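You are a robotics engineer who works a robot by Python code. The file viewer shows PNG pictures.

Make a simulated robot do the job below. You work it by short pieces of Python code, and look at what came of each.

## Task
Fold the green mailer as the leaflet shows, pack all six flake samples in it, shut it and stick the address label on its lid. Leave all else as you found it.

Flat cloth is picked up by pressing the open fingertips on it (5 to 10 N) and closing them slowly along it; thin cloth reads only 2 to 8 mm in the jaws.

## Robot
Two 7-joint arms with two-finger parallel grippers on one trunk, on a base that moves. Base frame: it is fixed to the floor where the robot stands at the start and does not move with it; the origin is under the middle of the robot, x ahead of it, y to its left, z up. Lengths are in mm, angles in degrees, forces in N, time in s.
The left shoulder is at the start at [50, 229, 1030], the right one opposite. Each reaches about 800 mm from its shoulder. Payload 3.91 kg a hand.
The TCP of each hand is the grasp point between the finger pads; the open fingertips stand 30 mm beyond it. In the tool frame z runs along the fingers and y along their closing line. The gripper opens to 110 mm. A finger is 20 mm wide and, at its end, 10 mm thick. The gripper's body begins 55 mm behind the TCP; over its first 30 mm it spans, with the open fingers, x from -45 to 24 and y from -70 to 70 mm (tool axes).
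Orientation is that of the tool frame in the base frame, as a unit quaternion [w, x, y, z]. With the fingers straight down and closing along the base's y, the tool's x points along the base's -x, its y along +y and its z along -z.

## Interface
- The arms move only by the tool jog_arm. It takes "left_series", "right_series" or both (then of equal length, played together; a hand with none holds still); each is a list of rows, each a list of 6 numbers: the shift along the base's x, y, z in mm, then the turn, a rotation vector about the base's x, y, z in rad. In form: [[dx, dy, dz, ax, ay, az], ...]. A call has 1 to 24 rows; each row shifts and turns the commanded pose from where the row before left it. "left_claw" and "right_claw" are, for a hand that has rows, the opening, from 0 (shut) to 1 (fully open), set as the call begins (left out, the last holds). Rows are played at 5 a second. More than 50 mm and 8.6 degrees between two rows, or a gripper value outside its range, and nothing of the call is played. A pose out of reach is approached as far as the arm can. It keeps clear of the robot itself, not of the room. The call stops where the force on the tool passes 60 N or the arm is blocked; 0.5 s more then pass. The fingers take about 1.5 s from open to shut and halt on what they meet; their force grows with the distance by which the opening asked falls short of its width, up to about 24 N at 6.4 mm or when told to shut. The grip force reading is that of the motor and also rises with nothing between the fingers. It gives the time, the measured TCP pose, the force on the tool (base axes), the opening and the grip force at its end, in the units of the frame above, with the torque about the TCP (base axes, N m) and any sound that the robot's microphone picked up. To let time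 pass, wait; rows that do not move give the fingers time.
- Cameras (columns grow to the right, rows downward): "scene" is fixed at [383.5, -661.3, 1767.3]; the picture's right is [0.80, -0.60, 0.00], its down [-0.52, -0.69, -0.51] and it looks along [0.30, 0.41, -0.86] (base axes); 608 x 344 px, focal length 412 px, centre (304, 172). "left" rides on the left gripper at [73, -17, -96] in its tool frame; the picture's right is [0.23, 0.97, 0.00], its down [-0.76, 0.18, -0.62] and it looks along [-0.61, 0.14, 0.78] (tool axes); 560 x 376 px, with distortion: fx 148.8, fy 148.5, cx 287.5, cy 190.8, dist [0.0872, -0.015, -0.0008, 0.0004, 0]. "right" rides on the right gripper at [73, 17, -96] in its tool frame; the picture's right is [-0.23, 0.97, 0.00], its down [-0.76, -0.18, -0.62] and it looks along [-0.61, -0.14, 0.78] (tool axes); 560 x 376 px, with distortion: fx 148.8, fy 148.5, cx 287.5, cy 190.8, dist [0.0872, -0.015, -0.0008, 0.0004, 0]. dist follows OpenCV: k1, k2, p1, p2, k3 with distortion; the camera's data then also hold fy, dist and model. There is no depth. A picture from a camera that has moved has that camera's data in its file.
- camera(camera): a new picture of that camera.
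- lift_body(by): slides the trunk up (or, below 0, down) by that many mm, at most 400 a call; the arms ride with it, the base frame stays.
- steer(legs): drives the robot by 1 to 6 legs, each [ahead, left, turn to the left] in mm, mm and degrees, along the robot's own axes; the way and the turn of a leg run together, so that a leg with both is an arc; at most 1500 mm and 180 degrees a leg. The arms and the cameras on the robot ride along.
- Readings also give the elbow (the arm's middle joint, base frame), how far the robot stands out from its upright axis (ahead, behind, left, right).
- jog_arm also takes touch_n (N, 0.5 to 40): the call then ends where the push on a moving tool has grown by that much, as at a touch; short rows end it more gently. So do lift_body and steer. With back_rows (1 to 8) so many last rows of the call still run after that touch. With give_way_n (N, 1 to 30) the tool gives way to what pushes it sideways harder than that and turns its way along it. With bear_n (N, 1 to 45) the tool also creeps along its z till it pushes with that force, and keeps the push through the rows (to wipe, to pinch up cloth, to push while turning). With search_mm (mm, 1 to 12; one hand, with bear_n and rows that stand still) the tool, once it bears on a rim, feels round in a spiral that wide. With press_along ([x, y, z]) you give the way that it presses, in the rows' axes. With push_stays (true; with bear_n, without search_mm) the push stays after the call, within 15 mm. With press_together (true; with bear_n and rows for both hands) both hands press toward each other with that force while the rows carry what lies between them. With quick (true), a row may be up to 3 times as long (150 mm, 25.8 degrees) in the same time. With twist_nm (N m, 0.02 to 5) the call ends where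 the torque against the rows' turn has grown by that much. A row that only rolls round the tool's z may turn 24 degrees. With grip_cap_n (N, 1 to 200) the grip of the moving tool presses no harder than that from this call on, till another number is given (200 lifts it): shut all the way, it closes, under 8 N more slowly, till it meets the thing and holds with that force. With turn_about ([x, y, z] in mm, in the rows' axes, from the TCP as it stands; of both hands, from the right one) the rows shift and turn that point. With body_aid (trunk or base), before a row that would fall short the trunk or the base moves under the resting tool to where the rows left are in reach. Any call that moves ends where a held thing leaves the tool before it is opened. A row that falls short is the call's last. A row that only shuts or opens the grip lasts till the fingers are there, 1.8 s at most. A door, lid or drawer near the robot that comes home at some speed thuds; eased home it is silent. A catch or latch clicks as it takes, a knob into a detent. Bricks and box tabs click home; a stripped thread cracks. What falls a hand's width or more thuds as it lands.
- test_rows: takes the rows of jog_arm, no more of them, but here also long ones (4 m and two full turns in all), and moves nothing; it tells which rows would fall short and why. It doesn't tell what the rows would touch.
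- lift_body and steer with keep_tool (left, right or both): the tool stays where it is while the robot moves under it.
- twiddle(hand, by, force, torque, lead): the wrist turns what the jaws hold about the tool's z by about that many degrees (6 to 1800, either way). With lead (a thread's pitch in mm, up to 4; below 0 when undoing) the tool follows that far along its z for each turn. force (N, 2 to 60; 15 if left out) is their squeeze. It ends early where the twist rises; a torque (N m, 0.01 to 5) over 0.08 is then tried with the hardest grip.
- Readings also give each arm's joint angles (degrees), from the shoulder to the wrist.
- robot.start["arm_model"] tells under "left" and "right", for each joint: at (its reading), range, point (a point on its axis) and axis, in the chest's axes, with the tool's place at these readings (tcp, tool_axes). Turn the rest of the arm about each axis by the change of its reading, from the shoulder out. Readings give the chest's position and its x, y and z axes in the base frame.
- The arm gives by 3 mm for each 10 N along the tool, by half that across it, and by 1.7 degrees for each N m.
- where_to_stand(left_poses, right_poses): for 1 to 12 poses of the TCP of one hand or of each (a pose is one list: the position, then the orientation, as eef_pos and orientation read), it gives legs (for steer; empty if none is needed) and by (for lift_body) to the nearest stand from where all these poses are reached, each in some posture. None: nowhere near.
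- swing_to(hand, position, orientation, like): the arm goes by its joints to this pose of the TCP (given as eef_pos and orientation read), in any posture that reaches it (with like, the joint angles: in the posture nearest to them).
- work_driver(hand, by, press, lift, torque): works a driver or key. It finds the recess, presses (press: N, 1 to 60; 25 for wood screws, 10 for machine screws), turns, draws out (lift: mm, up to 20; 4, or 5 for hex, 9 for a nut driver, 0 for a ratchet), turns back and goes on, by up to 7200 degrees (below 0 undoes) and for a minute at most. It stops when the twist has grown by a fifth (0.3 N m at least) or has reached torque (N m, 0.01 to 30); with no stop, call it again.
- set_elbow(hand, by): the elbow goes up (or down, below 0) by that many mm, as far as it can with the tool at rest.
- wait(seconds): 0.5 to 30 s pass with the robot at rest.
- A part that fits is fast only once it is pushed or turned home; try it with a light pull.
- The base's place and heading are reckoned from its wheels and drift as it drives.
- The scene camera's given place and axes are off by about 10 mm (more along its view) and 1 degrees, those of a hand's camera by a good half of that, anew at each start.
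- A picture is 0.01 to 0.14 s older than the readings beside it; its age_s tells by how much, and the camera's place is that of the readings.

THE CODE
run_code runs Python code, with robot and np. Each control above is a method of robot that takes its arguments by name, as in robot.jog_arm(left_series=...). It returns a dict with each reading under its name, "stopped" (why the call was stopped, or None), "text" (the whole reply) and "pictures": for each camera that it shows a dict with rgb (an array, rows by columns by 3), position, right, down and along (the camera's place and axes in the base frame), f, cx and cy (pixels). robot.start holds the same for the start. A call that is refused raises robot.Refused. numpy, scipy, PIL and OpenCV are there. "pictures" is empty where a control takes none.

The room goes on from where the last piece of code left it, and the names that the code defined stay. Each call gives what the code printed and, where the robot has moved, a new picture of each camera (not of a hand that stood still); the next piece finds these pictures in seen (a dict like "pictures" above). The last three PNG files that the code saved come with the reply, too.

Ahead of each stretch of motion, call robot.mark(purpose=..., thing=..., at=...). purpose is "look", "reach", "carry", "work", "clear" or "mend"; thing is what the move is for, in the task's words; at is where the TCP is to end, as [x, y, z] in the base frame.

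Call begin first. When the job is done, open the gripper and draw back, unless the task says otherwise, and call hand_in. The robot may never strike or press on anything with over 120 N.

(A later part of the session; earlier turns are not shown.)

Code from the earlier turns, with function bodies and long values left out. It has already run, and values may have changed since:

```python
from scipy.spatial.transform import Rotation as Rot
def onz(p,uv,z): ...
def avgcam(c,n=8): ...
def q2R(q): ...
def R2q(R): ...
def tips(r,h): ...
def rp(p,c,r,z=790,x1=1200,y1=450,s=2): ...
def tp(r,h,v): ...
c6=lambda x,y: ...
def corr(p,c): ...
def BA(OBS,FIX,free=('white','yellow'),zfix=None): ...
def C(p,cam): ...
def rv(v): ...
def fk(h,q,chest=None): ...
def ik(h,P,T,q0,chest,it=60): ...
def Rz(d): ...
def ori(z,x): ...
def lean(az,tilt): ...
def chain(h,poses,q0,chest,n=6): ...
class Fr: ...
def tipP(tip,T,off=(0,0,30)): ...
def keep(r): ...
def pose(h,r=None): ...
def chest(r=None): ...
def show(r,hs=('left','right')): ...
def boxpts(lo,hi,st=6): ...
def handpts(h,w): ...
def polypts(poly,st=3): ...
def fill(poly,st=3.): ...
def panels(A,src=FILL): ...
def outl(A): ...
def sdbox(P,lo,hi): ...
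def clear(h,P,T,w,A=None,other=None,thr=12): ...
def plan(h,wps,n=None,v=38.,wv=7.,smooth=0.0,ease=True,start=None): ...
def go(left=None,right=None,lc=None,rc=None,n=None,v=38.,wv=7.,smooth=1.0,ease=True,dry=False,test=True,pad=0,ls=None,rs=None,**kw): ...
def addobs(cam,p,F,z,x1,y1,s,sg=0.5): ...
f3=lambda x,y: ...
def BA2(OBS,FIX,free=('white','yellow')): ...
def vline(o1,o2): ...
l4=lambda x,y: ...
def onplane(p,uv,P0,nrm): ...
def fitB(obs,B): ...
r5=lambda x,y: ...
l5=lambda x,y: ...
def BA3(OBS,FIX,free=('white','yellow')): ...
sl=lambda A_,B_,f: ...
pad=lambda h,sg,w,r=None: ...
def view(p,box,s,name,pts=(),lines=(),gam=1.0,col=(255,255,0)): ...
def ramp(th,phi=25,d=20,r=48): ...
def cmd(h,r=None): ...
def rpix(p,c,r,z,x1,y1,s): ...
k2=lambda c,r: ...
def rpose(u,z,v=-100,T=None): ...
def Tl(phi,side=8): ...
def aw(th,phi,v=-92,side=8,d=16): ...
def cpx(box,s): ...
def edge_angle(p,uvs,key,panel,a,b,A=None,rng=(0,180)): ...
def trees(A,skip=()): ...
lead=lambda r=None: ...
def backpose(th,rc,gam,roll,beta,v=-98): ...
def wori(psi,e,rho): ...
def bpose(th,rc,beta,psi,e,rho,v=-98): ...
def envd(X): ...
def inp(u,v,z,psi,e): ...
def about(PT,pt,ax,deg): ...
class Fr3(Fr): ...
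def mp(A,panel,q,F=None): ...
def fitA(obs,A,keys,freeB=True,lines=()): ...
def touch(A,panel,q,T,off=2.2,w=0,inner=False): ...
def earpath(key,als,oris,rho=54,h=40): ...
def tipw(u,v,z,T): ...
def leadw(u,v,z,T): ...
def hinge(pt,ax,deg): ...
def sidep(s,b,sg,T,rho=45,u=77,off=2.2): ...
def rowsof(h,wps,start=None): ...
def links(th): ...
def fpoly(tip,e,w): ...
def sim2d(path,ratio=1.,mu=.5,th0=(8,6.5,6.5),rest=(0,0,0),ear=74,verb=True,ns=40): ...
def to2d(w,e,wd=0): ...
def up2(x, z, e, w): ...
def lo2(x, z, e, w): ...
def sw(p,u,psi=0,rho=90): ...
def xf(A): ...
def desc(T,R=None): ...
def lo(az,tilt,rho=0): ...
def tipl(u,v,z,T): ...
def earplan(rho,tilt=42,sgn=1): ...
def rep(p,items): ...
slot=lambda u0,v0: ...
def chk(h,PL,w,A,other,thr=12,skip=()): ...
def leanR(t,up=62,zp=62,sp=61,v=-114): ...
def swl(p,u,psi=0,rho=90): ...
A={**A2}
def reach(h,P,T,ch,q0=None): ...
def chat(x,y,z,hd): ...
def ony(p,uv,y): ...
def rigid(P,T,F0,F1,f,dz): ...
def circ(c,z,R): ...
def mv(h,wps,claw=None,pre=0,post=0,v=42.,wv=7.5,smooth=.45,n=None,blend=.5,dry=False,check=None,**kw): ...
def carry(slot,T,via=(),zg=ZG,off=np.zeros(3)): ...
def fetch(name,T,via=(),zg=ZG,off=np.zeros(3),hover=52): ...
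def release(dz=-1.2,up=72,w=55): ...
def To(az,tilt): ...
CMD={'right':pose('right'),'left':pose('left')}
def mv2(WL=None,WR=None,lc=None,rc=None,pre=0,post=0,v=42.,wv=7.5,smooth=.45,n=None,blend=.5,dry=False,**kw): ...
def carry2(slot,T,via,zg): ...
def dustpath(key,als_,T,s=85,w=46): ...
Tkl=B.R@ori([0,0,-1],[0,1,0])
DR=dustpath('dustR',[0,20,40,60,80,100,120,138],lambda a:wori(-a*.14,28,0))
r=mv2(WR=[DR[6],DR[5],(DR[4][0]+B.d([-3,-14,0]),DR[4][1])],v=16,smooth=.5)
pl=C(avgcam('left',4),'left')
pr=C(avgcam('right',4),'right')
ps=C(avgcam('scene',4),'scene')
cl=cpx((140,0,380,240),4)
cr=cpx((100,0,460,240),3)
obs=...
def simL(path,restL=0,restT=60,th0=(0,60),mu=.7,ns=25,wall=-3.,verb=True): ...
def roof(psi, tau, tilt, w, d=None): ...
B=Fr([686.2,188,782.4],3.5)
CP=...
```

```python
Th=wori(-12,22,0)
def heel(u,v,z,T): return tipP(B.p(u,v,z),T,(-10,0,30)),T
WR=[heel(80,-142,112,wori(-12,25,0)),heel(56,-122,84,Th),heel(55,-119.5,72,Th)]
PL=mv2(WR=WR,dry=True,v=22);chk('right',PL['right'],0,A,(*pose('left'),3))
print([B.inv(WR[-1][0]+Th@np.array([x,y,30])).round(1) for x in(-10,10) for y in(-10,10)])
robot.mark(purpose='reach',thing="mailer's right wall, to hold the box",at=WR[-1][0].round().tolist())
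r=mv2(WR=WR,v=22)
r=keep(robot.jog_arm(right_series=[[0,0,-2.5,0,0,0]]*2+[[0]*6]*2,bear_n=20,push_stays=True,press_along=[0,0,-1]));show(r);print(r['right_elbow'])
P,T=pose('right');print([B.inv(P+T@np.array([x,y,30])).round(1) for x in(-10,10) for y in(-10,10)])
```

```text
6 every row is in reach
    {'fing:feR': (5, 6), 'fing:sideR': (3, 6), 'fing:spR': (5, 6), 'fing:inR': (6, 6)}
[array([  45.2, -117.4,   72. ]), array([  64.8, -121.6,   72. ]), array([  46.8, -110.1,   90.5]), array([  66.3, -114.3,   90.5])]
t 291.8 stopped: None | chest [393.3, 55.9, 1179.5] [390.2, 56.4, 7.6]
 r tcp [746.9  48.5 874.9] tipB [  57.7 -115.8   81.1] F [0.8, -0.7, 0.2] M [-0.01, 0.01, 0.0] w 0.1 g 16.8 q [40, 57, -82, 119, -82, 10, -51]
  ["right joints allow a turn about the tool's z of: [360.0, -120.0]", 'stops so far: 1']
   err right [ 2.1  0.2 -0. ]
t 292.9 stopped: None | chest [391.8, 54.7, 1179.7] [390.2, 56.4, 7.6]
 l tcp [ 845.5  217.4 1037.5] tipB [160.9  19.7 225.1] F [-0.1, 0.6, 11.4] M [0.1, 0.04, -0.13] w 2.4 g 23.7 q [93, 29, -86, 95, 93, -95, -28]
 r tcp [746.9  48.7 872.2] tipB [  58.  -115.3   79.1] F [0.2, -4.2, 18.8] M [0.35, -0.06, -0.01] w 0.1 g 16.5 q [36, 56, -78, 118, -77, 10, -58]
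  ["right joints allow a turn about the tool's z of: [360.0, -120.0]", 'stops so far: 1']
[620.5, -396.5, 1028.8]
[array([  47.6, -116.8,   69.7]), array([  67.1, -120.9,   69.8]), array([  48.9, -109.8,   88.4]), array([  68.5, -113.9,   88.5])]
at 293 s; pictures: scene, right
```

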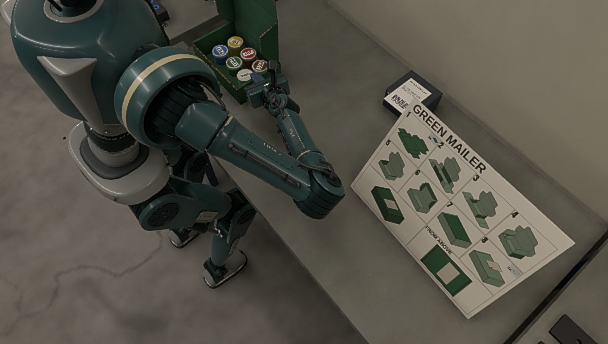

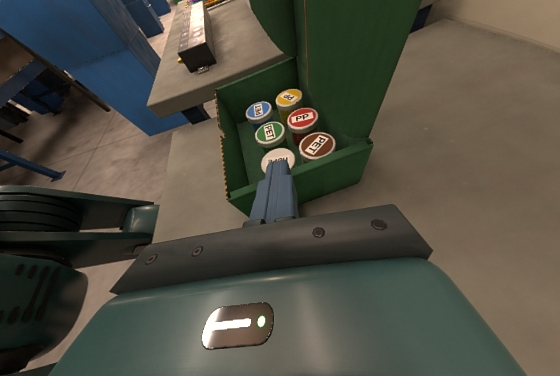

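```python
pr=C(avgcam('right',6),'right')
P,T=pose('right');tipq=[P+T@np.array([x,y,30]) for x,y in((-10,-10),(-10,10),(10,10),(10,-10),(-10,-10))]
wl=[[B.p(0,v,70),B.p(155,v,70)] for v in(-112.4,-123.2,112.4,123.2)]
view(pr,(200,40,400,230),5,'r.png',lines=wl+[tipq],gam=.6)
```

```text
at 293 s; pictures: r.png
```

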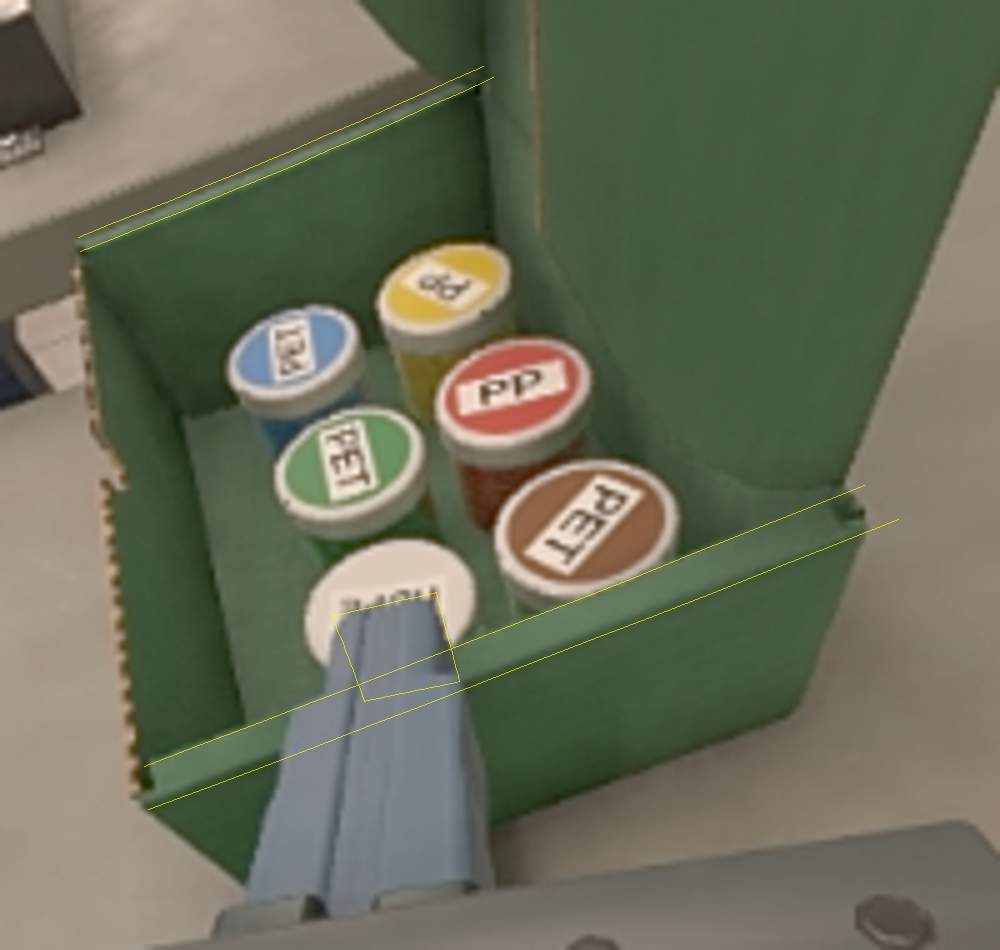

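```python
c=cpx((200,40,400,230),5)
print('hinge R end',[B.inv(onz(pr,c(843,486),782.4+z)).round(1) for z in(68,70)],'wall back corner',B.inv(onz(pr,c(866,528),782.4+70)).round(1),'front corner',B.inv(onz(pr,c(138,803),782.4+70)).round(1),'bottom back',B.inv(onz(pr,c(792,715),780)).round(1))
T2=wori(-3,14,0);dR=Rot.from_matrix(T2@Th.T).as_rotvec();hl=T@np.array([-10,0,30.])
r=keep(robot.jog_arm(right_series=[[0,0,0]+list(dR/3)]*3+[[0]*6],turn_about=hl.round(2).tolist(),bear_n=20,push_stays=True,press_along=[0,0,-1]));show(r)
P,T=pose('right');print([B.inv(P+T@np.array([x,y,30])).round(1) for x in(-10,10) for y in(-10,10)],r['right_elbow'])
pl=C(avgcam('left',6),'left');view(pl,(150,0,350,230),5,'l.png',lines=outl(A),gam=.6)
```

```text
hinge R end [array([ 153.3, -109. ,   68. ]), array([ 151.8, -110.6,   70. ])] wall back corner [ 149.5 -122.3   70. ] front corner [  -2.  -120.8   70. ] bottom back [ 151.2 -119.5   -2.4]
t 294.2 stopped: None | chest [392.0, 54.8, 1179.6] [390.2, 56.4, 7.6]
 l tcp [ 845.7  217.4 1037.5] tipB [161.1  19.6 225.1] F [-0.5, 0.7, 9.7] M [0.04, 0.06, -0.09] w 2.4 g 24.3 q [93, 29, -86, 95, 93, -95, -28]
 r tcp [750.7  44.9 867.9] tipB [  57.2 -117.6   78.7] F [-0.2, -3.9, 17.4] M [0.43, 0.02, -0.02] w 0.1 g 17.0 q [20, 50, -57, 108, -52, 32, -91]
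  ["right joints allow a turn about the tool's z of: [350.0, -90.0]", 'stops so far: 1']
[array([  47.1, -119.3,   69. ]), array([  67.1, -120.4,   69. ]), array([  47.3, -114.8,   88.4]), array([  67.2, -115.8,   88.5])] [585.8, -378.1, 985.7]
at 294 s; pictures: scene, right, l.png
```

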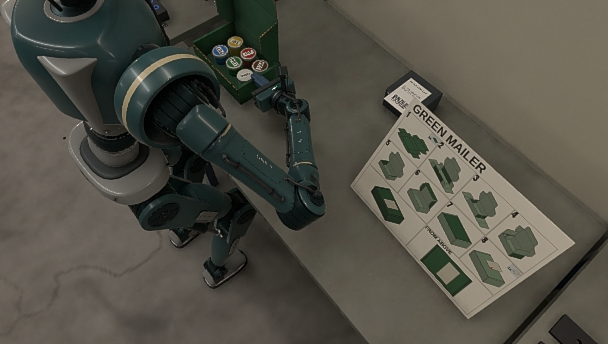

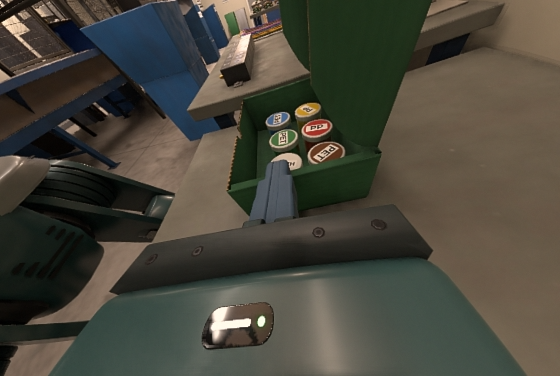

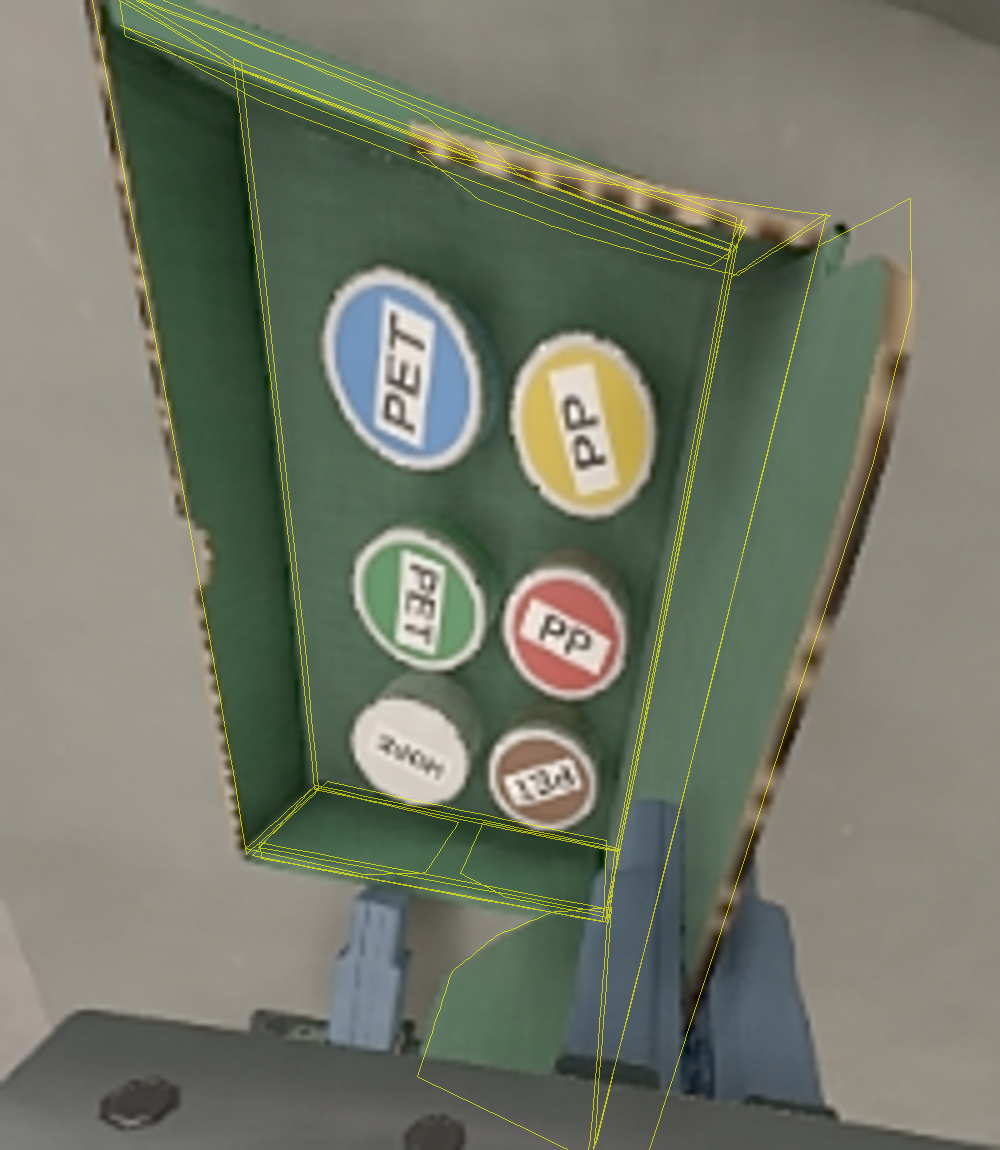

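```python
HU=154.
def Tt_(th): return B.R@rv(np.array([0,-np.radians(th),0]))@B.R.T@Tkl
def tuckpose(th,psi,d=37,off=0,tilt=None,v=19.6,pre=0):
    a,t=np.radians([psi,th]);K=np.array([HU,68])+(150-pre)*np.array([-np.sin(a),np.cos(a)]);p=K+d*np.array([-np.sin(t),np.cos(t)])+off*np.array([np.cos(t),np.sin(t)])
    return B.p(p[0],v,p[1]),Tt_(th if tilt is None else tilt)
print(B.inv(tuckpose(0,-2.7)[0]),B.inv(pose('left')[0]))
PF=[tuckpose(th,ps_,pre=1.5) for th,ps_ in((15,-6),(30,-13),(45,-20),(60,-27),(72,-33))]
PB=[tuckpose(th,ps_,pre=.5) for th,ps_ in((68,-22),(63,-11),(59,-1))]
CMD['left']=(pose('left')[0]-[0,0,3],CMD['left'][1])
for (th,ps_),w in zip(((15,-6),(45,-20),(72,-33),(59,-1)),(PF[0],PF[2],PF[4],PB[2])): print(clear('left',*w,3,{**A,'lid':ps_,'tuck':th-ps_},other=(*pose('right'),0),thr=14))
print(robot.test_rows(left_series=rowsof('left',PF+PB,CMD['left']))['text'])
robot.mark(purpose='work',thing="lid's tuck flap",at=PF[-1][0].round().tolist())
r=mv2(WL=PF,wv=6.5,smooth=.5,post=1);show(r,['right'])
```

```text
[161.1  19.6 254.8] [161.   19.6 255.1]
{'fing:lid': 7, 'fing:tuck': 1}
{'fing:lid': 7, 'fing:tuck': 1}
{'fing:lid': 4, 'fing:tuck': 1}
{'fing:lid': 7, 'fing:tuck': 0}
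every row is in reach
t 297.1 stopped: None | chest [391.4, 56.0, 1182.7] [390.2, 56.4, 7.6]
 l tcp [883.4 219.8 989.3] tipB [227.4  19.6 198. ] F [1.0, 3.6, 8.5] M [0.06, -0.12, -0.02] w 2.4 g 23.7 q [79, 37, -106, 122, -5, -81, 13]
  ["left joints allow a turn about the tool's z of: [220.0, -240.0]", 'stops so far: 1']
   err left [-0.9  0.   2.9]
t 297.1 stopped: None | chest [391.4, 56.0, 1182.7] [390.2, 56.4, 7.6]
 r tcp [750.8  45.  867.7] tipB [  57.1 -117.5   78.6] F [-1.4, -5.1, 21.0] M [0.48, 0.06, 0.07] w 0.1 g 16.2 q [20, 50, -57, 107, -51, 33, -93]
  ["left joints allow a turn about the tool's z of: [220.0, -240.0]", 'stops so far: 1']
at 297 s; pictures: scene, left
```

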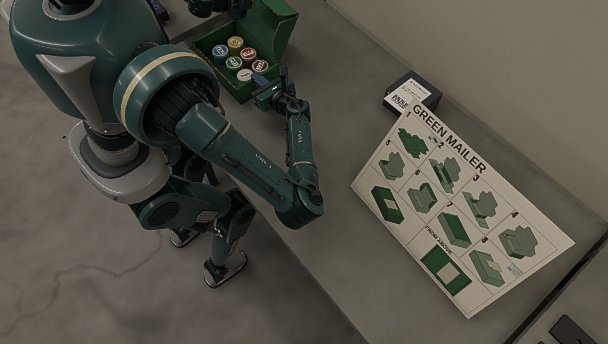

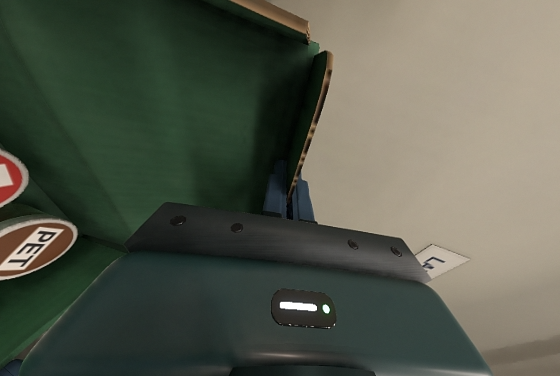

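```python
def handpose(x,v=19.6):
    t=np.radians(x[2]);p=np.array(x[:2])-30*np.array([np.sin(t),-np.cos(t)]);return B.p(p[0]+(HU-155),v,p[1]),Tt_(x[2])
def fpad(th,psi,d,off,tilt,w=72):
    a,b,t=np.radians([psi,th,tilt]);K=np.array([155,68])+150*np.array([-np.sin(a),np.cos(a)]);p=K+d*np.array([-np.sin(b),np.cos(b)])+off*np.array([np.cos(b),np.sin(b)])
    c=p+np.array([np.cos(t),np.sin(t)])*w/2;return (c[0],c[1],tilt,w)
r=mv2(WL=PB,wv=5,v=22,smooth=.5,n=5)
WD=[handpose(fpad(59,-1,30,-36,57)),handpose(fpad(59,-1,76,-30,44)),handpose(fpad(59,-1,80,8,22)),handpose(fpad(59,-1,56,16,6))]
PL=mv2(WL=WD,dry=True,v=24,smooth=.4);chk('left',PL['left'][2:],72,{**A,'lid':-1,'tuck':60},(*pose('right'),0),thr=14)
r=mv2(WL=WD,lc=72,pre=1,v=24,smooth=.4);show(r,['right'])
pl=C(avgcam('left',6),'left');pr=C(avgcam('right',4),'right')
A.update(lid=-1,tuck=60)
view(pl,(130,0,430,240),4,'l.png',lines=outl(A),gam=.6)
```

```text
t 298.4 stopped: None | chest [392.3, 55.1, 1187.7] [390.2, 56.3, 7.6]
 l tcp [ 809.5  215.8 1019.5] tipB [150.5  20.1 221.8] F [1.9, -3.6, -0.9] M [0.19, -0.01, 0.06] w 2.4 g 23.6 q [83, 40, -100, 137, 17, -91, 8]
  ["left joints allow a turn about the tool's z of: [230.0, -240.0]", 'stops so far: 1']
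   err left [-0.2  0.6  0.6]
9 every row is in reach
    {'fing:tuck': (12, 6)}
t 301.7 stopped: None | chest [392.4, 56.3, 1187.4] [390.2, 56.4, 7.6]
 l tcp [ 831.9  216.4 1075.1] tipB [150.4  19.4 262.9] F [-0.2, -0.7, 0.4] M [-0.01, 0.01, 0.0] w 71.6 g 0.1 q [92, 31, -79, 102, 89, -99, -24]
  ["left joints allow a turn about the tool's z of: [140.0, -190.0]", 'stops so far: 1']
   err left [-2.3 -0.3 -1.4]
t 301.7 stopped: None | chest [392.4, 56.3, 1187.4] [390.2, 56.4, 7.6]
 r tcp [750.9  45.1 867.7] tipB [  57.2 -117.3   78.7] F [-1.0, -3.3, 19.0] M [0.47, 0.02, 0.06] w 0.1 g 16.5 q [20, 49, -56, 106, -51, 33, -93]
  ["left joints allow a turn about the tool's z of: [140.0, -190.0]", 'stops so far: 1']
at 302 s; pictures: scene, left, l.png
```

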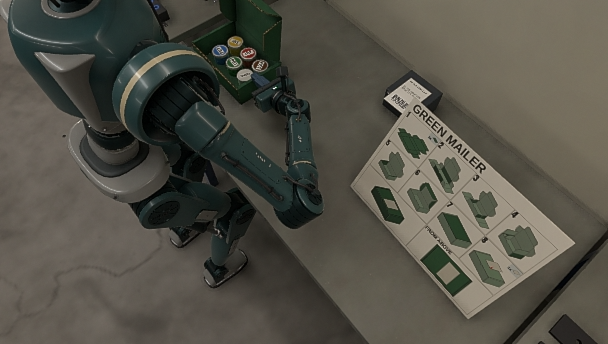

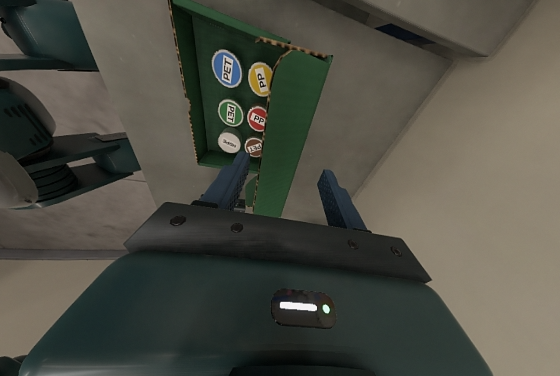

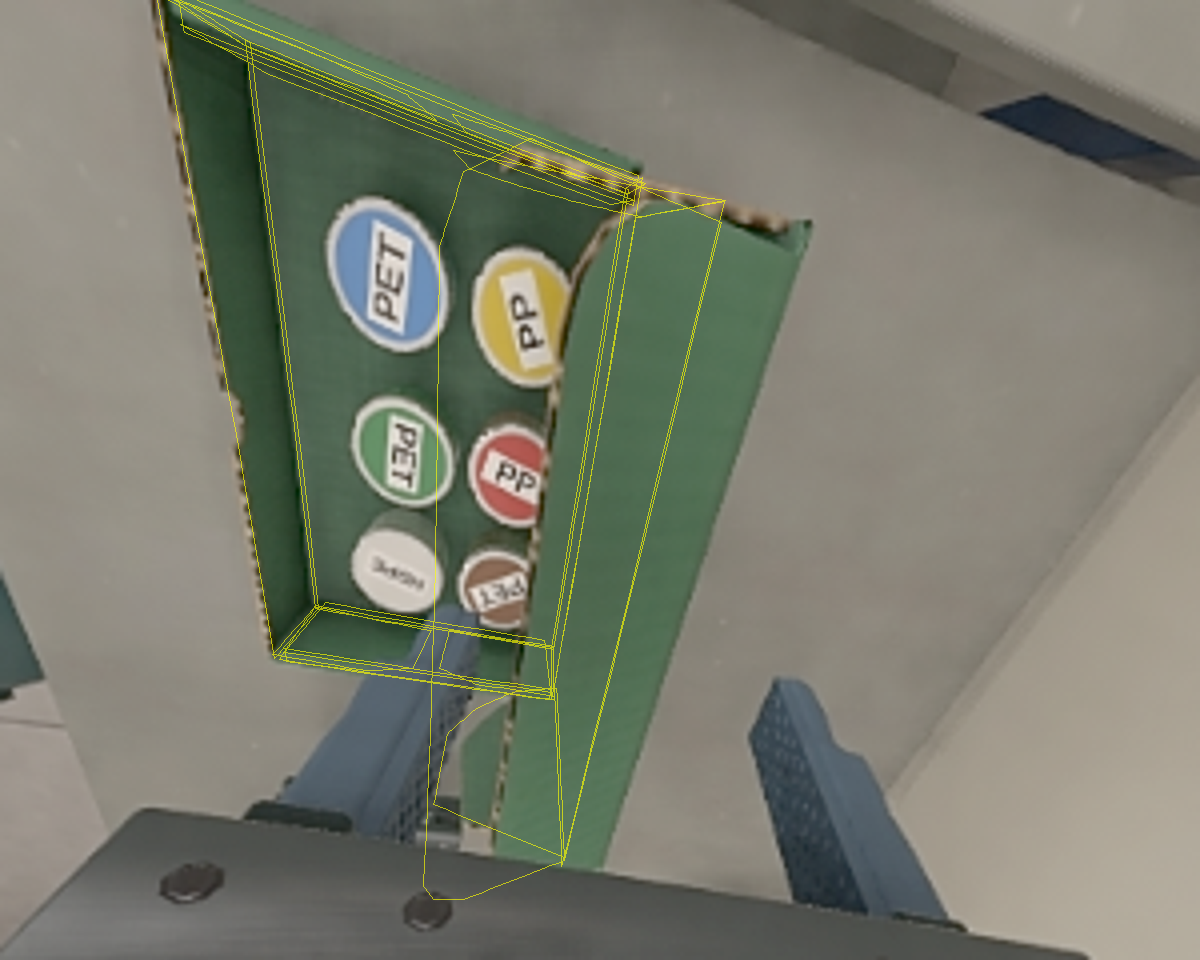

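```python
c=cpx((130,0,430,240),4)
F_,A1=fitA([(pl,'lid',(373,108),c(806,224))],A,['lid','tuck'],freeB=False,lines=[(pl,'tuck',(436,-88),(436,88),c(552,400)),(pl,'tuck',(436,-88),(436,88),c(503,790)),(pl,'lid',(373,-108),(373,108),c(610,840)),(pl,'lid',(373,-108),(373,108),c(720,470))])
view(pl,(130,0,430,240),4,'l.png',lines=outl(A1),gam=.6)
pr=C(avgcam('right',6),'right');ps=C(avgcam('scene',6),'scene')
view(ps,(170,0,320,130),7,'s.png',lines=outl(A1),gam=.7)
view(pr,(200,0,460,230),4,'r.png',lines=outl(A1),gam=.6)
```

```text
B [686.2 188.  782.4] 3.5 {'lid': -8.0, 'tuck': 60.7} res [-1.5  1.1 -0.2  0.3 -0.  -1.1]
at 302 s; pictures: l.png, s.png, r.png
```

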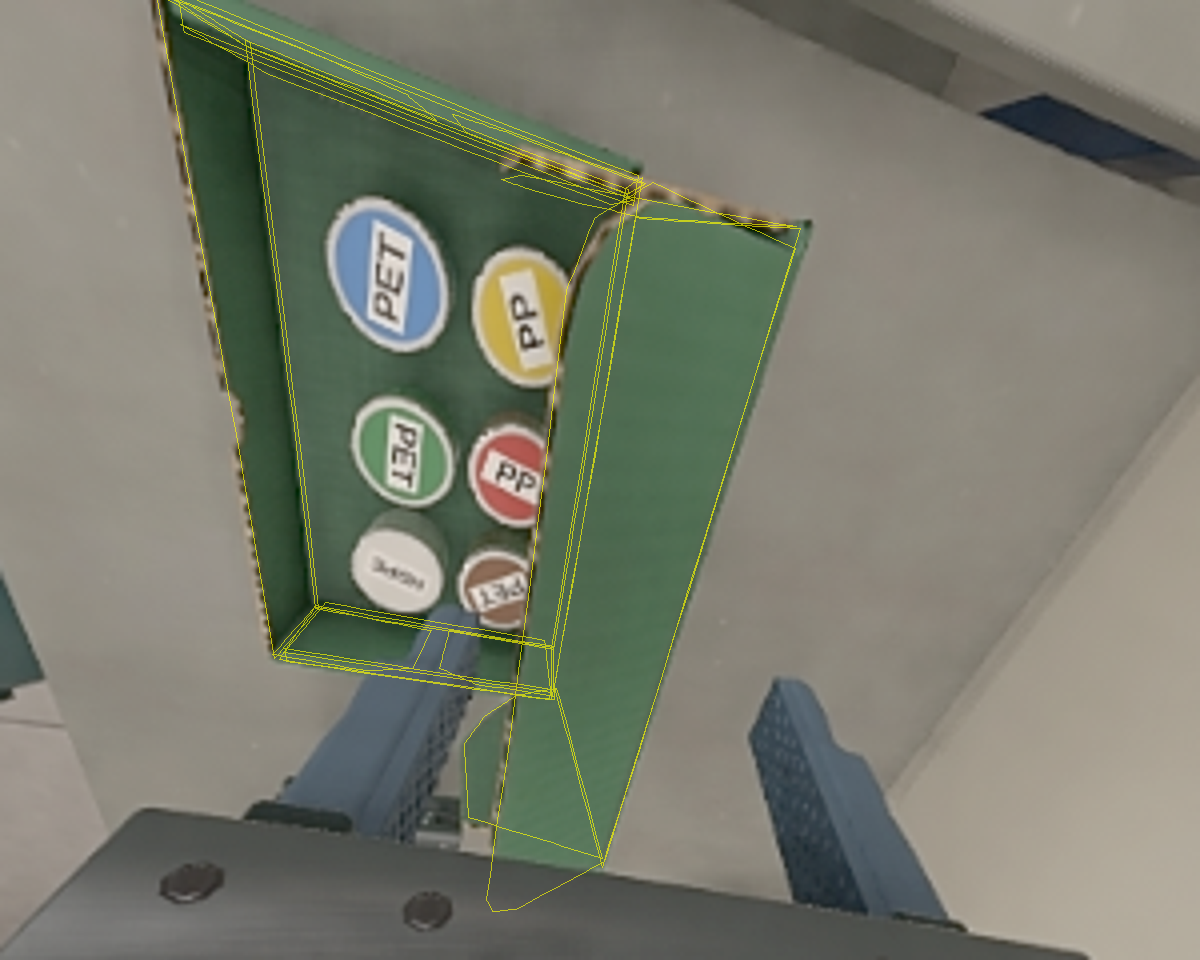

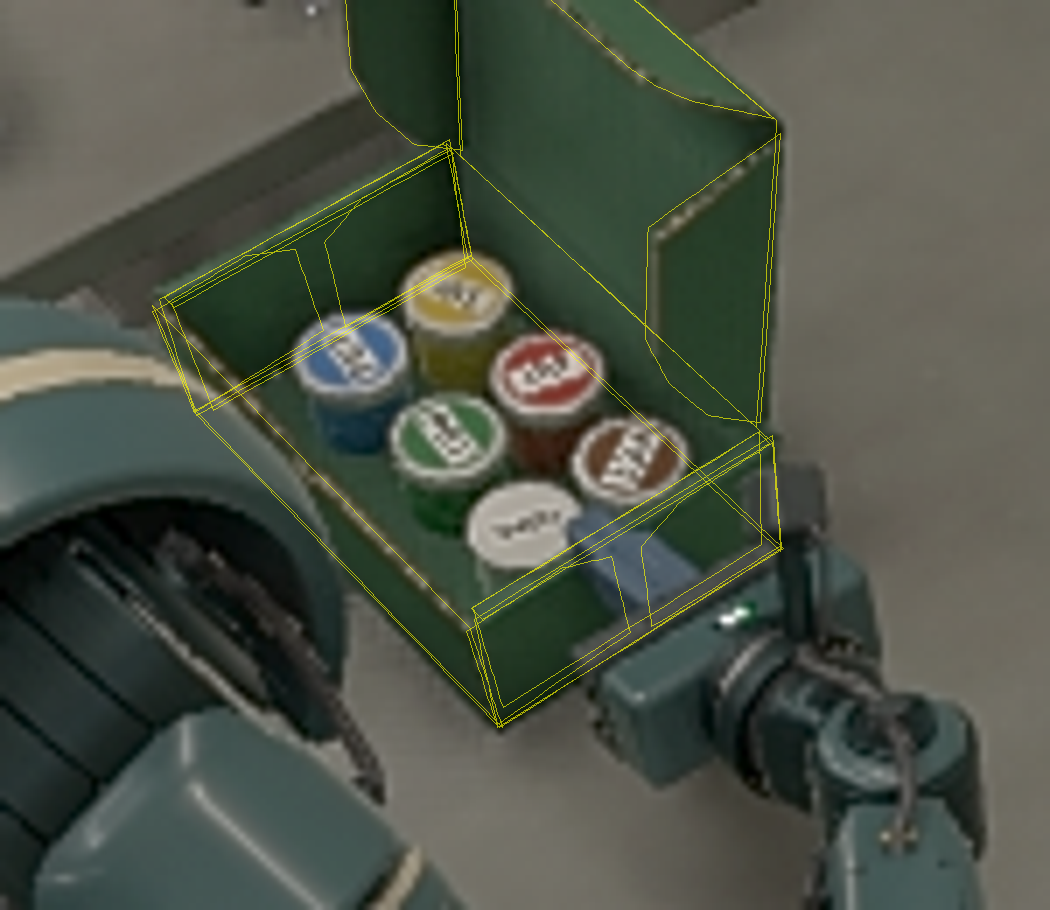

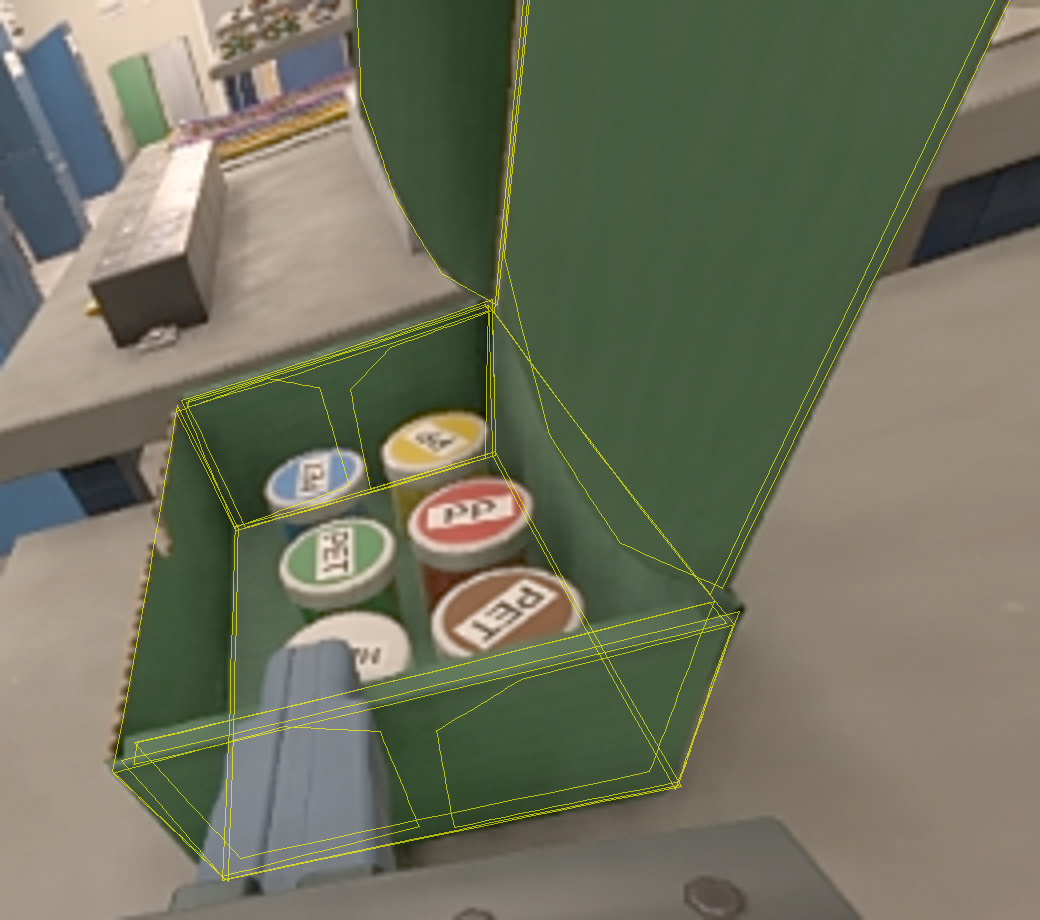

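```python
A.update(lid=-8,tuck=61)
def fedge(psi,tau,d,tilt,lift=0,w=72):
    a,b,t=np.radians([psi,psi+tau,tilt]);K=np.array([155,68])+150*np.array([-np.sin(a),np.cos(a)]);p=K+d*np.array([-np.sin(b),np.cos(b)])+(1.4+lift)*np.array([np.cos(b),np.sin(b)])
    c=p+np.array([np.cos(t),np.sin(t)])*(w/2+10);return (c[0],c[1],tilt,w)
CP=[(172,268,4,72),fedge(-8,61,47,2,7),fedge(2,63,47,1),fedge(15,66,48,0),roof(29,69,0,72,43)[0],roof(43,73,1,72,46)[0],roof(54,85,5,72)[0],roof(61,100,10,72)[0],roof(65.5,107,12,72)[0],roof(70,107,12,72)[0],(34,86,6,72),(30,80,0,72),(29,69,0,72)]
print(np.round(CP).tolist())
for mu in(.5,.8): simL([(151,263,6,72)]+CP,-8,61,(-8,61),mu)
for du,dz in((3,0),(-3,0),(0,3),(0,-3)): print(du,dz,end=' ');simL([tuple(np.array(p)+[du,dz,0,0]) for p in CP],-8,61,(-8,61),.7)
CW=[handpose(x) for x in CP]
print(robot.test_rows(left_series=rowsof('left',CW,CMD['left']))['text'])
for x,w in zip(CP[5:],CW[5:]): print(clear('left',*w,72,{k:v for k,v in A.items() if k not in('lid',)},other=(*pose('right'),0),thr=10),end=' ')
```

```text
[[172.0, 268.0, 4.0, 72.0], [189.0, 253.0, 2.0, 72.0], [154.0, 240.0, 1.0, 72.0], [115.0, 222.0, 0.0, 72.0], [76.0, 195.0, 0.0, 72.0], [47.0, 159.0, 1.0, 72.0], [38.0, 125.0, 5.0, 72.0], [44.0, 106.0, 10.0, 72.0], [47.0, 95.0, 12.0, 72.0], [46.0, 89.0, 12.0, 72.0], [34.0, 86.0, 6.0, 72.0], [30.0, 80.0, 0.0, 72.0], [29.0, 69.0, 0.0, 72.0]]
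61 0.5 (-9, 61|) (-9, 61|) ( 1, 66|f1:50) (14, 68|f1:50) (28, 71|f1:45) (42, 74|f1:48) (54, 85|b0:101,f1:46) (61,100|b0:88,f1:45) (65,107|b0:81,f1:43) (70,106|b0:79,f1:39) (76, 95|b0:88,w1:62) (83, 91|b0:90,w1:62) (90, 85|b0:90,b0:80,w1:62) tip u at wall top 9 rests [46. 63.]
61 0.8 (-9, 61|) (-9, 61|) ( 1, 66|f1:50) (14, 68|f1:50) (29, 68|f1:42) (44, 72|f1:44) (55, 84|f1:45) (61,100|b0:88,f1:45) (65,107|b0:81,f1:43) (70,106|b0:79,f1:39) (76, 95|b0:88,w1:62) (83, 91|b0:90,w1:62) (90, 85|b0:90,b0:80,w1:62) tip u at wall top 9 rests [46. 63.]
3 0 61 0.7 (-9, 61|) ( 0, 66|f1:49) (14, 68|f1:48) (29, 69|f1:39) (44, 73|f1:41) (55, 86|f1:41) (62,103|f1:41) (66,111|f1:42) (69,111|b0:76,f1:41) (76, 95|b0:85,w1:62) (83, 91|b0:87,w1:62) (90, 85|b0:87,b0:77,w1:62) tip u at wall top 11 rests [46. 67.]
-3 0 61 0.7 (-9, 61|) ( 1, 66|f1:51) (15, 67|f1:52) (29, 69|f1:47) (42, 72|f1:50) (55, 81|b0:103,f1:46) (62, 96|b0:90,f1:43) (66,103|b0:84,f1:42) (70,102|b0:82,f1:37) (77, 95|b0:91,w1:62) (83, 91|b0:93,w1:62) (90, 85|b0:93,b0:83,w1:62) tip u at wall top 4 rests [46. 61.]
0 3 61 0.7 (-9, 61|) (-0, 65|f1:54) (13, 67|f1:54) (27, 69|f1:47) (41, 73|f1:49) (53, 84|b0:103,f1:48) (59, 99|b0:89,f1:46) (63,106|b0:82,f1:45) (68,106|b0:80,f1:41) (75, 95|b0:89,w1:62) (81, 92|b0:90,w1:62) (88, 87|b0:90,w1:62) tip u at wall top 8 rests [44. 62.]
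0 -3 61 0.7 (-9, 61|) ( 2, 67|f1:46) (16, 68|f1:46) (31, 69|f1:39) (46, 71|f1:41) (57, 84|f1:41) (63,100|f1:41) (67,107|b0:80,f1:41) (72,107|b0:78,f1:37) (78, 94|b0:87,w1:62) (85, 90|b0:89,w1:62) (92, 67|b0:80) tip u at wall top 6 rests [48. 63.]
every row is in reach
{'fing:tuck': 3, 'body:tuck': 1} {} {} {} {} {} {} {'fing:front': 5}
at 302 s; pictures: scene
```

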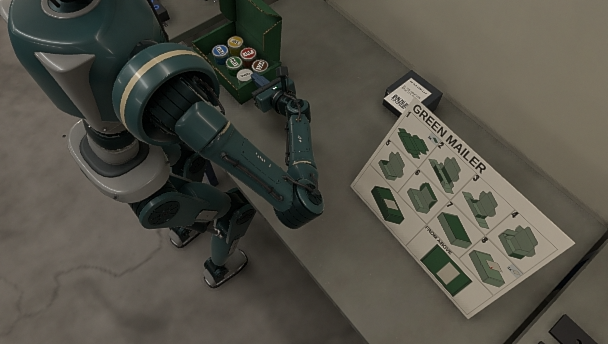

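```python
robot.mark(purpose='work',thing="mailer's lid",at=CW[7][0].round().tolist())
r=mv2(WL=CW[:6],v=20,smooth=.3)
if np.linalg.norm(r['left_force'])<8:
    r=mv2(WL=CW[6:8],v=13,smooth=.3)
show(r,['right'])
pl=C(avgcam('left',6),'left');pr=C(avgcam('right',6),'right')
A1={**A,'lid':61,'tuck':100}
view(pl,(130,0,430,240),4,'l.png',lines=outl(A1),gam=.6)
view(pr,(170,0,430,230),4,'r.png',lines=outl(A1),gam=.6)
```

```text
t 304.5 stopped: None | chest [391.1, 55.6, 1191.1] [390.2, 56.4, 7.6]
 l tcp [730.3 210.6 971.7] tipB [ 45.9  19.8 159.3] F [-0.5, -0.8, 1.8] M [-0.02, 0.11, 0.03] w 71.8 g 0.5 q [80, 38, -85, 123, 82, -92, -10]
  ["left joints allow a turn about the tool's z of: [160.0, -180.0]", 'stops so far: 1']
   err left [ 0.2  0.3 -0.1]
t 306.3 stopped: None | chest [390.8, 55.7, 1191.1] [390.2, 56.4, 7.6]
 l tcp [720.9 210.7 916.2] tipB [ 41.1  20.6 104.2] F [-2.8, -0.7, 2.3] M [-0.03, 0.17, -0.05] w 72.1 g 1.2 q [74, 39, -92, 128, 63, -87, -4]
  ["left joints allow a turn about the tool's z of: [180.0, -190.0]", 'stops so far: 1']
   err left [-1.3  0.9 -1.2]
t 306.3 stopped: None | chest [390.8, 55.7, 1191.1] [390.2, 56.4, 7.6]
 r tcp [750.9  45.2 867.8] tipB [  57.2 -117.3   78.7] F [-1.0, -4.1, 19.1] M [0.43, 0.07, 0.01] w 0.1 g 16.8 q [19, 49, -56, 106, -51, 33, -94]
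  ["left joints allow a turn about the tool's z of: [180.0, -190.0]", 'stops so far: 1']
at 306 s; pictures: scene, left, l.png, r.png
```

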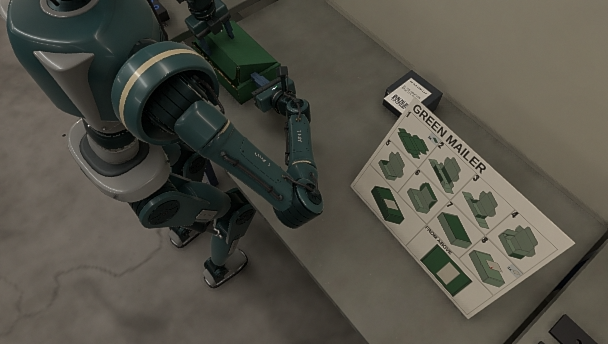

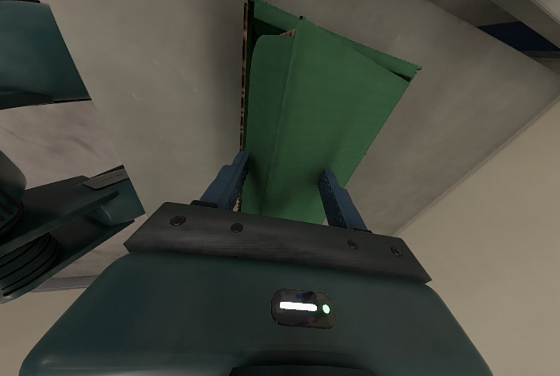

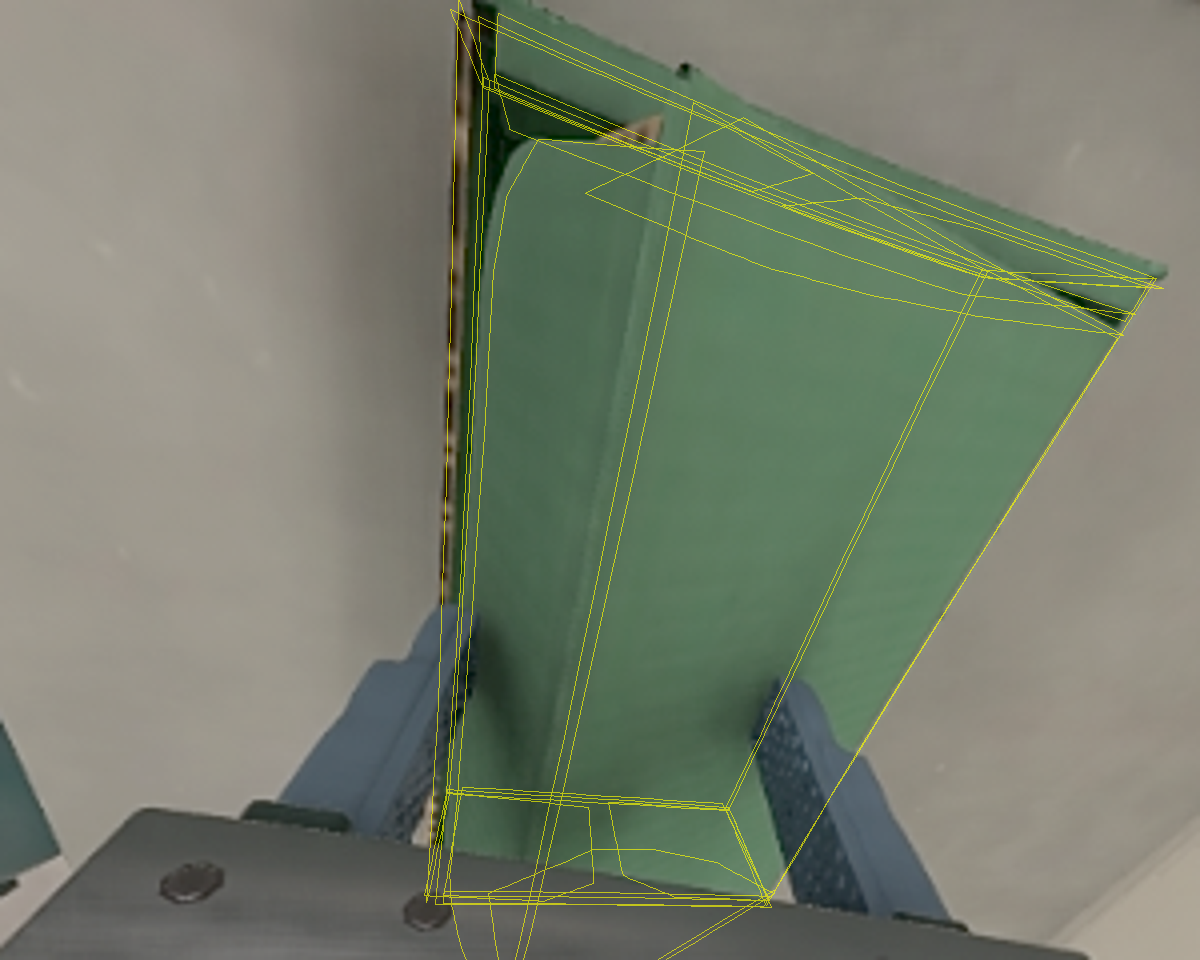

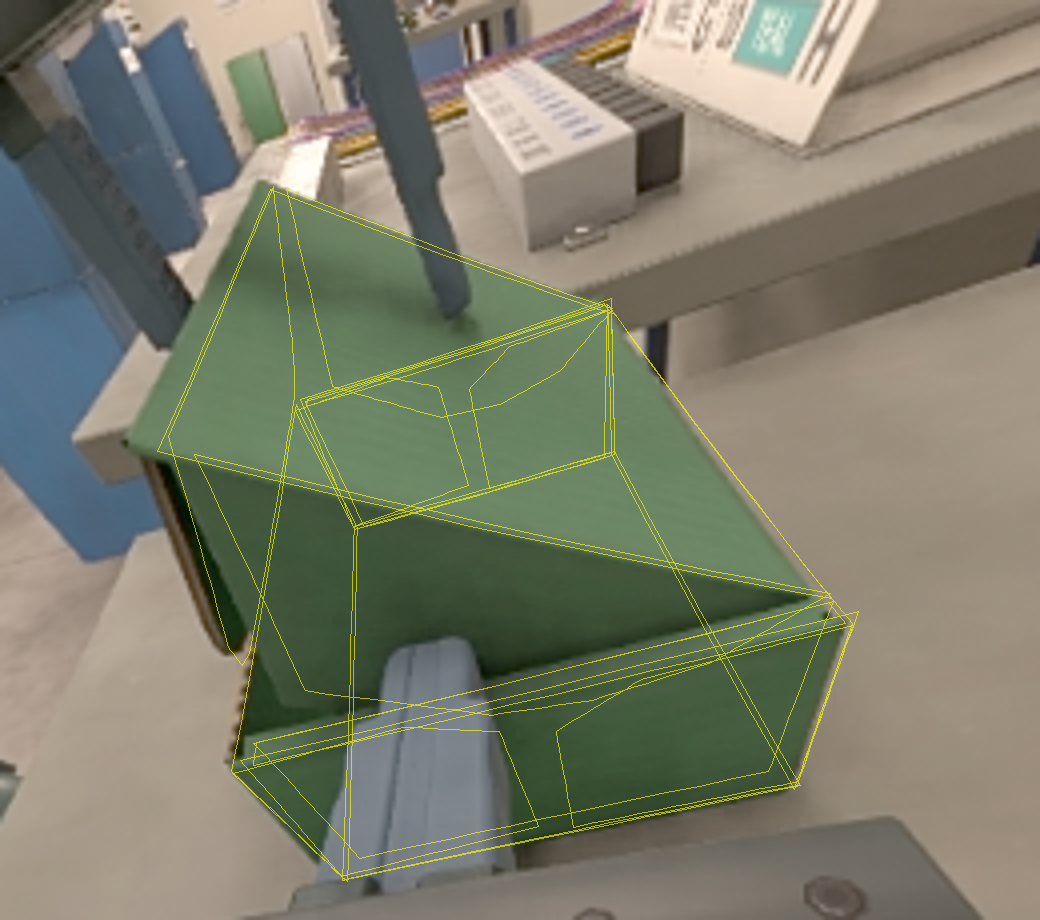

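```python
cl=cpx((130,0,430,240),4);cr=cpx((170,0,430,230),4)
view(pl,(225,0,325,160),7,'l.png',gam=.5)
obs=[(pr,'lid',(373,-108),cr(131,443)),(pr,'lid',(373,108),cr(264,185)),(pr,'lid',(223,-108),cr(812,597)),(pl,'lid',(373,108),cl(662,118)),(pl,'lid',(223,108),cl(1116,333)),(pr,'tuck',(432,-98),cr(228,648))]
lines=[(pl,'tuck',(436,-88),(436,88),cl(476,330)),(pl,'tuck',(436,-88),(436,88),cl(462,560)),(pl,'front',(-68,-88),(-68,88),cl(453,380)),(pl,'front',(-68,-88),(-68,88),cl(461,110))]
F_,A1=fitA(obs,A1,['back','lid','tuck','front'],freeB=False,lines=lines)
for nm,pn,q in(('hinge','lid',(223,0)),('corner','lid',(373,0)),('tip','tuck',(436,0)),('front top','front',(-68,50))): print(nm,B.inv(mp(A1,pn,q)).round(1))
P,T=pose('left');print('front pad corner',B.inv(P+T@np.array([0,36,30])).round(1),B.inv(P+T@np.array([0,-36,30])).round(1))
```

```text
B [686.2 188.  782.4] 3.5 {'back': 93.5, 'lid': 56.6, 'tuck': 101.1, 'front': 86.8} res [ 0.6  0.4 -1.1 -0.1  0.1  1.6  1.8 -7.9 -3.2  0.2 -0.   3.7  0.2 -0.3 -0.1  0.1]
hinge [150.1  -0.   65.3]
corner [ 20.  -0. 140.]
tip [ 1.8 -0.  81.1]
front top [-2.4 50.  66.6]
front pad corner [ 76.6  20.9 110.3] [ 5.6 20.2 98.1]
at 306 s; pictures: l.png
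```

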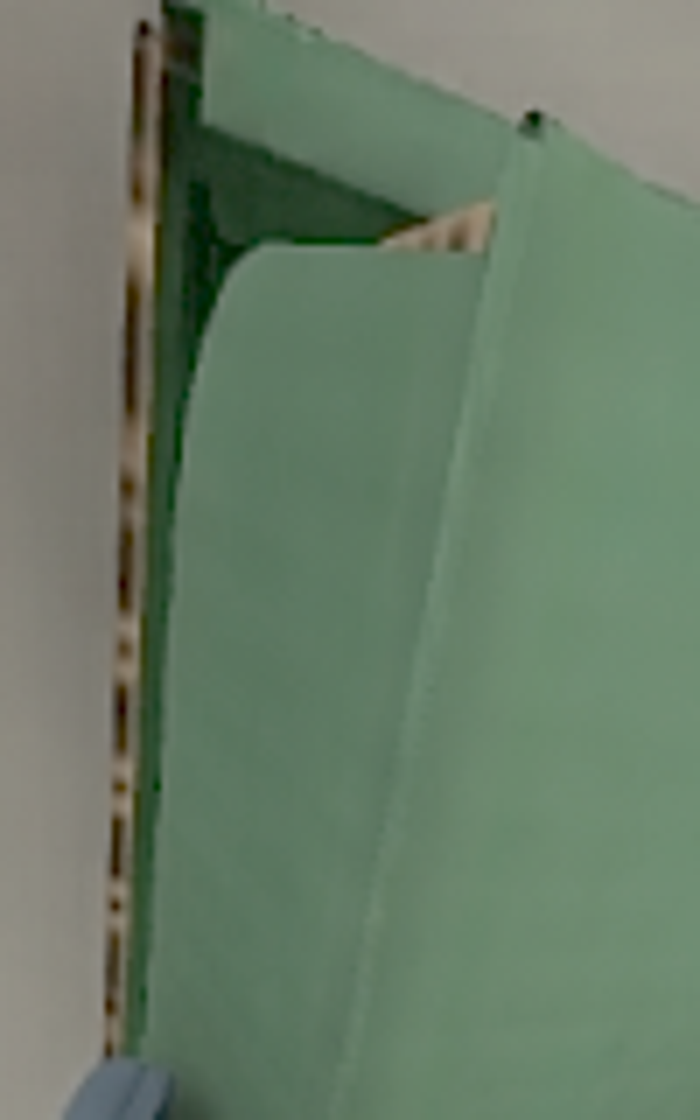

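```python
CW2=[handpose(x) for x in [(45.5,95,12,72),(44.5,89.5,12,72),(33,87,6,72),(29,80,0,72),(28,70,0,72)]]
robot.mark(purpose='work',thing="mailer's lid",at=CW2[-1][0].round().tolist())
r=mv2(WL=CW2,v=7,wv=4,smooth=.3,post=2);show(r,['right'])
pl=C(avgcam('left',6),'left');pr=C(avgcam('right',6),'right')
view(pl,(130,0,450,240),4,'l.png',gam=.6)
view(pr,(170,0,430,230),4,'r.png',gam=.6)
```

```text
t 308.3 stopped: None | chest [392.1, 55.5, 1188.8] [390.2, 56.4, 7.6]
 l tcp [712.2 209.2 882.6] tipB [27.4 19.6 70.2] F [0.1, -1.3, 2.1] M [-0.03, -0.12, -0.03] w 71.9 g 0.0 q [72, 38, -94, 122, 69, -84, -9]
  ["left joints allow a turn about the tool's z of: [170.0, -200.0]", 'stops so far: 1']
   err left [ 0.2 -0.   0.2]
t 308.3 stopped: None | chest [392.1, 55.5, 1188.8] [390.2, 56.4, 7.6]
 r tcp [751.   45.2 867.7] tipB [  57.3 -117.3   78.6] F [-1.1, -4.1, 19.9] M [0.46, 0.0, 0.03] w 0.1 g 16.2 q [20, 49, -57, 106, -51, 33, -93]
  ["left joints allow a turn about the tool's z of: [170.0, -200.0]", 'stops so far: 1']
at 308 s; pictures: scene, left, l.png, r.png
```

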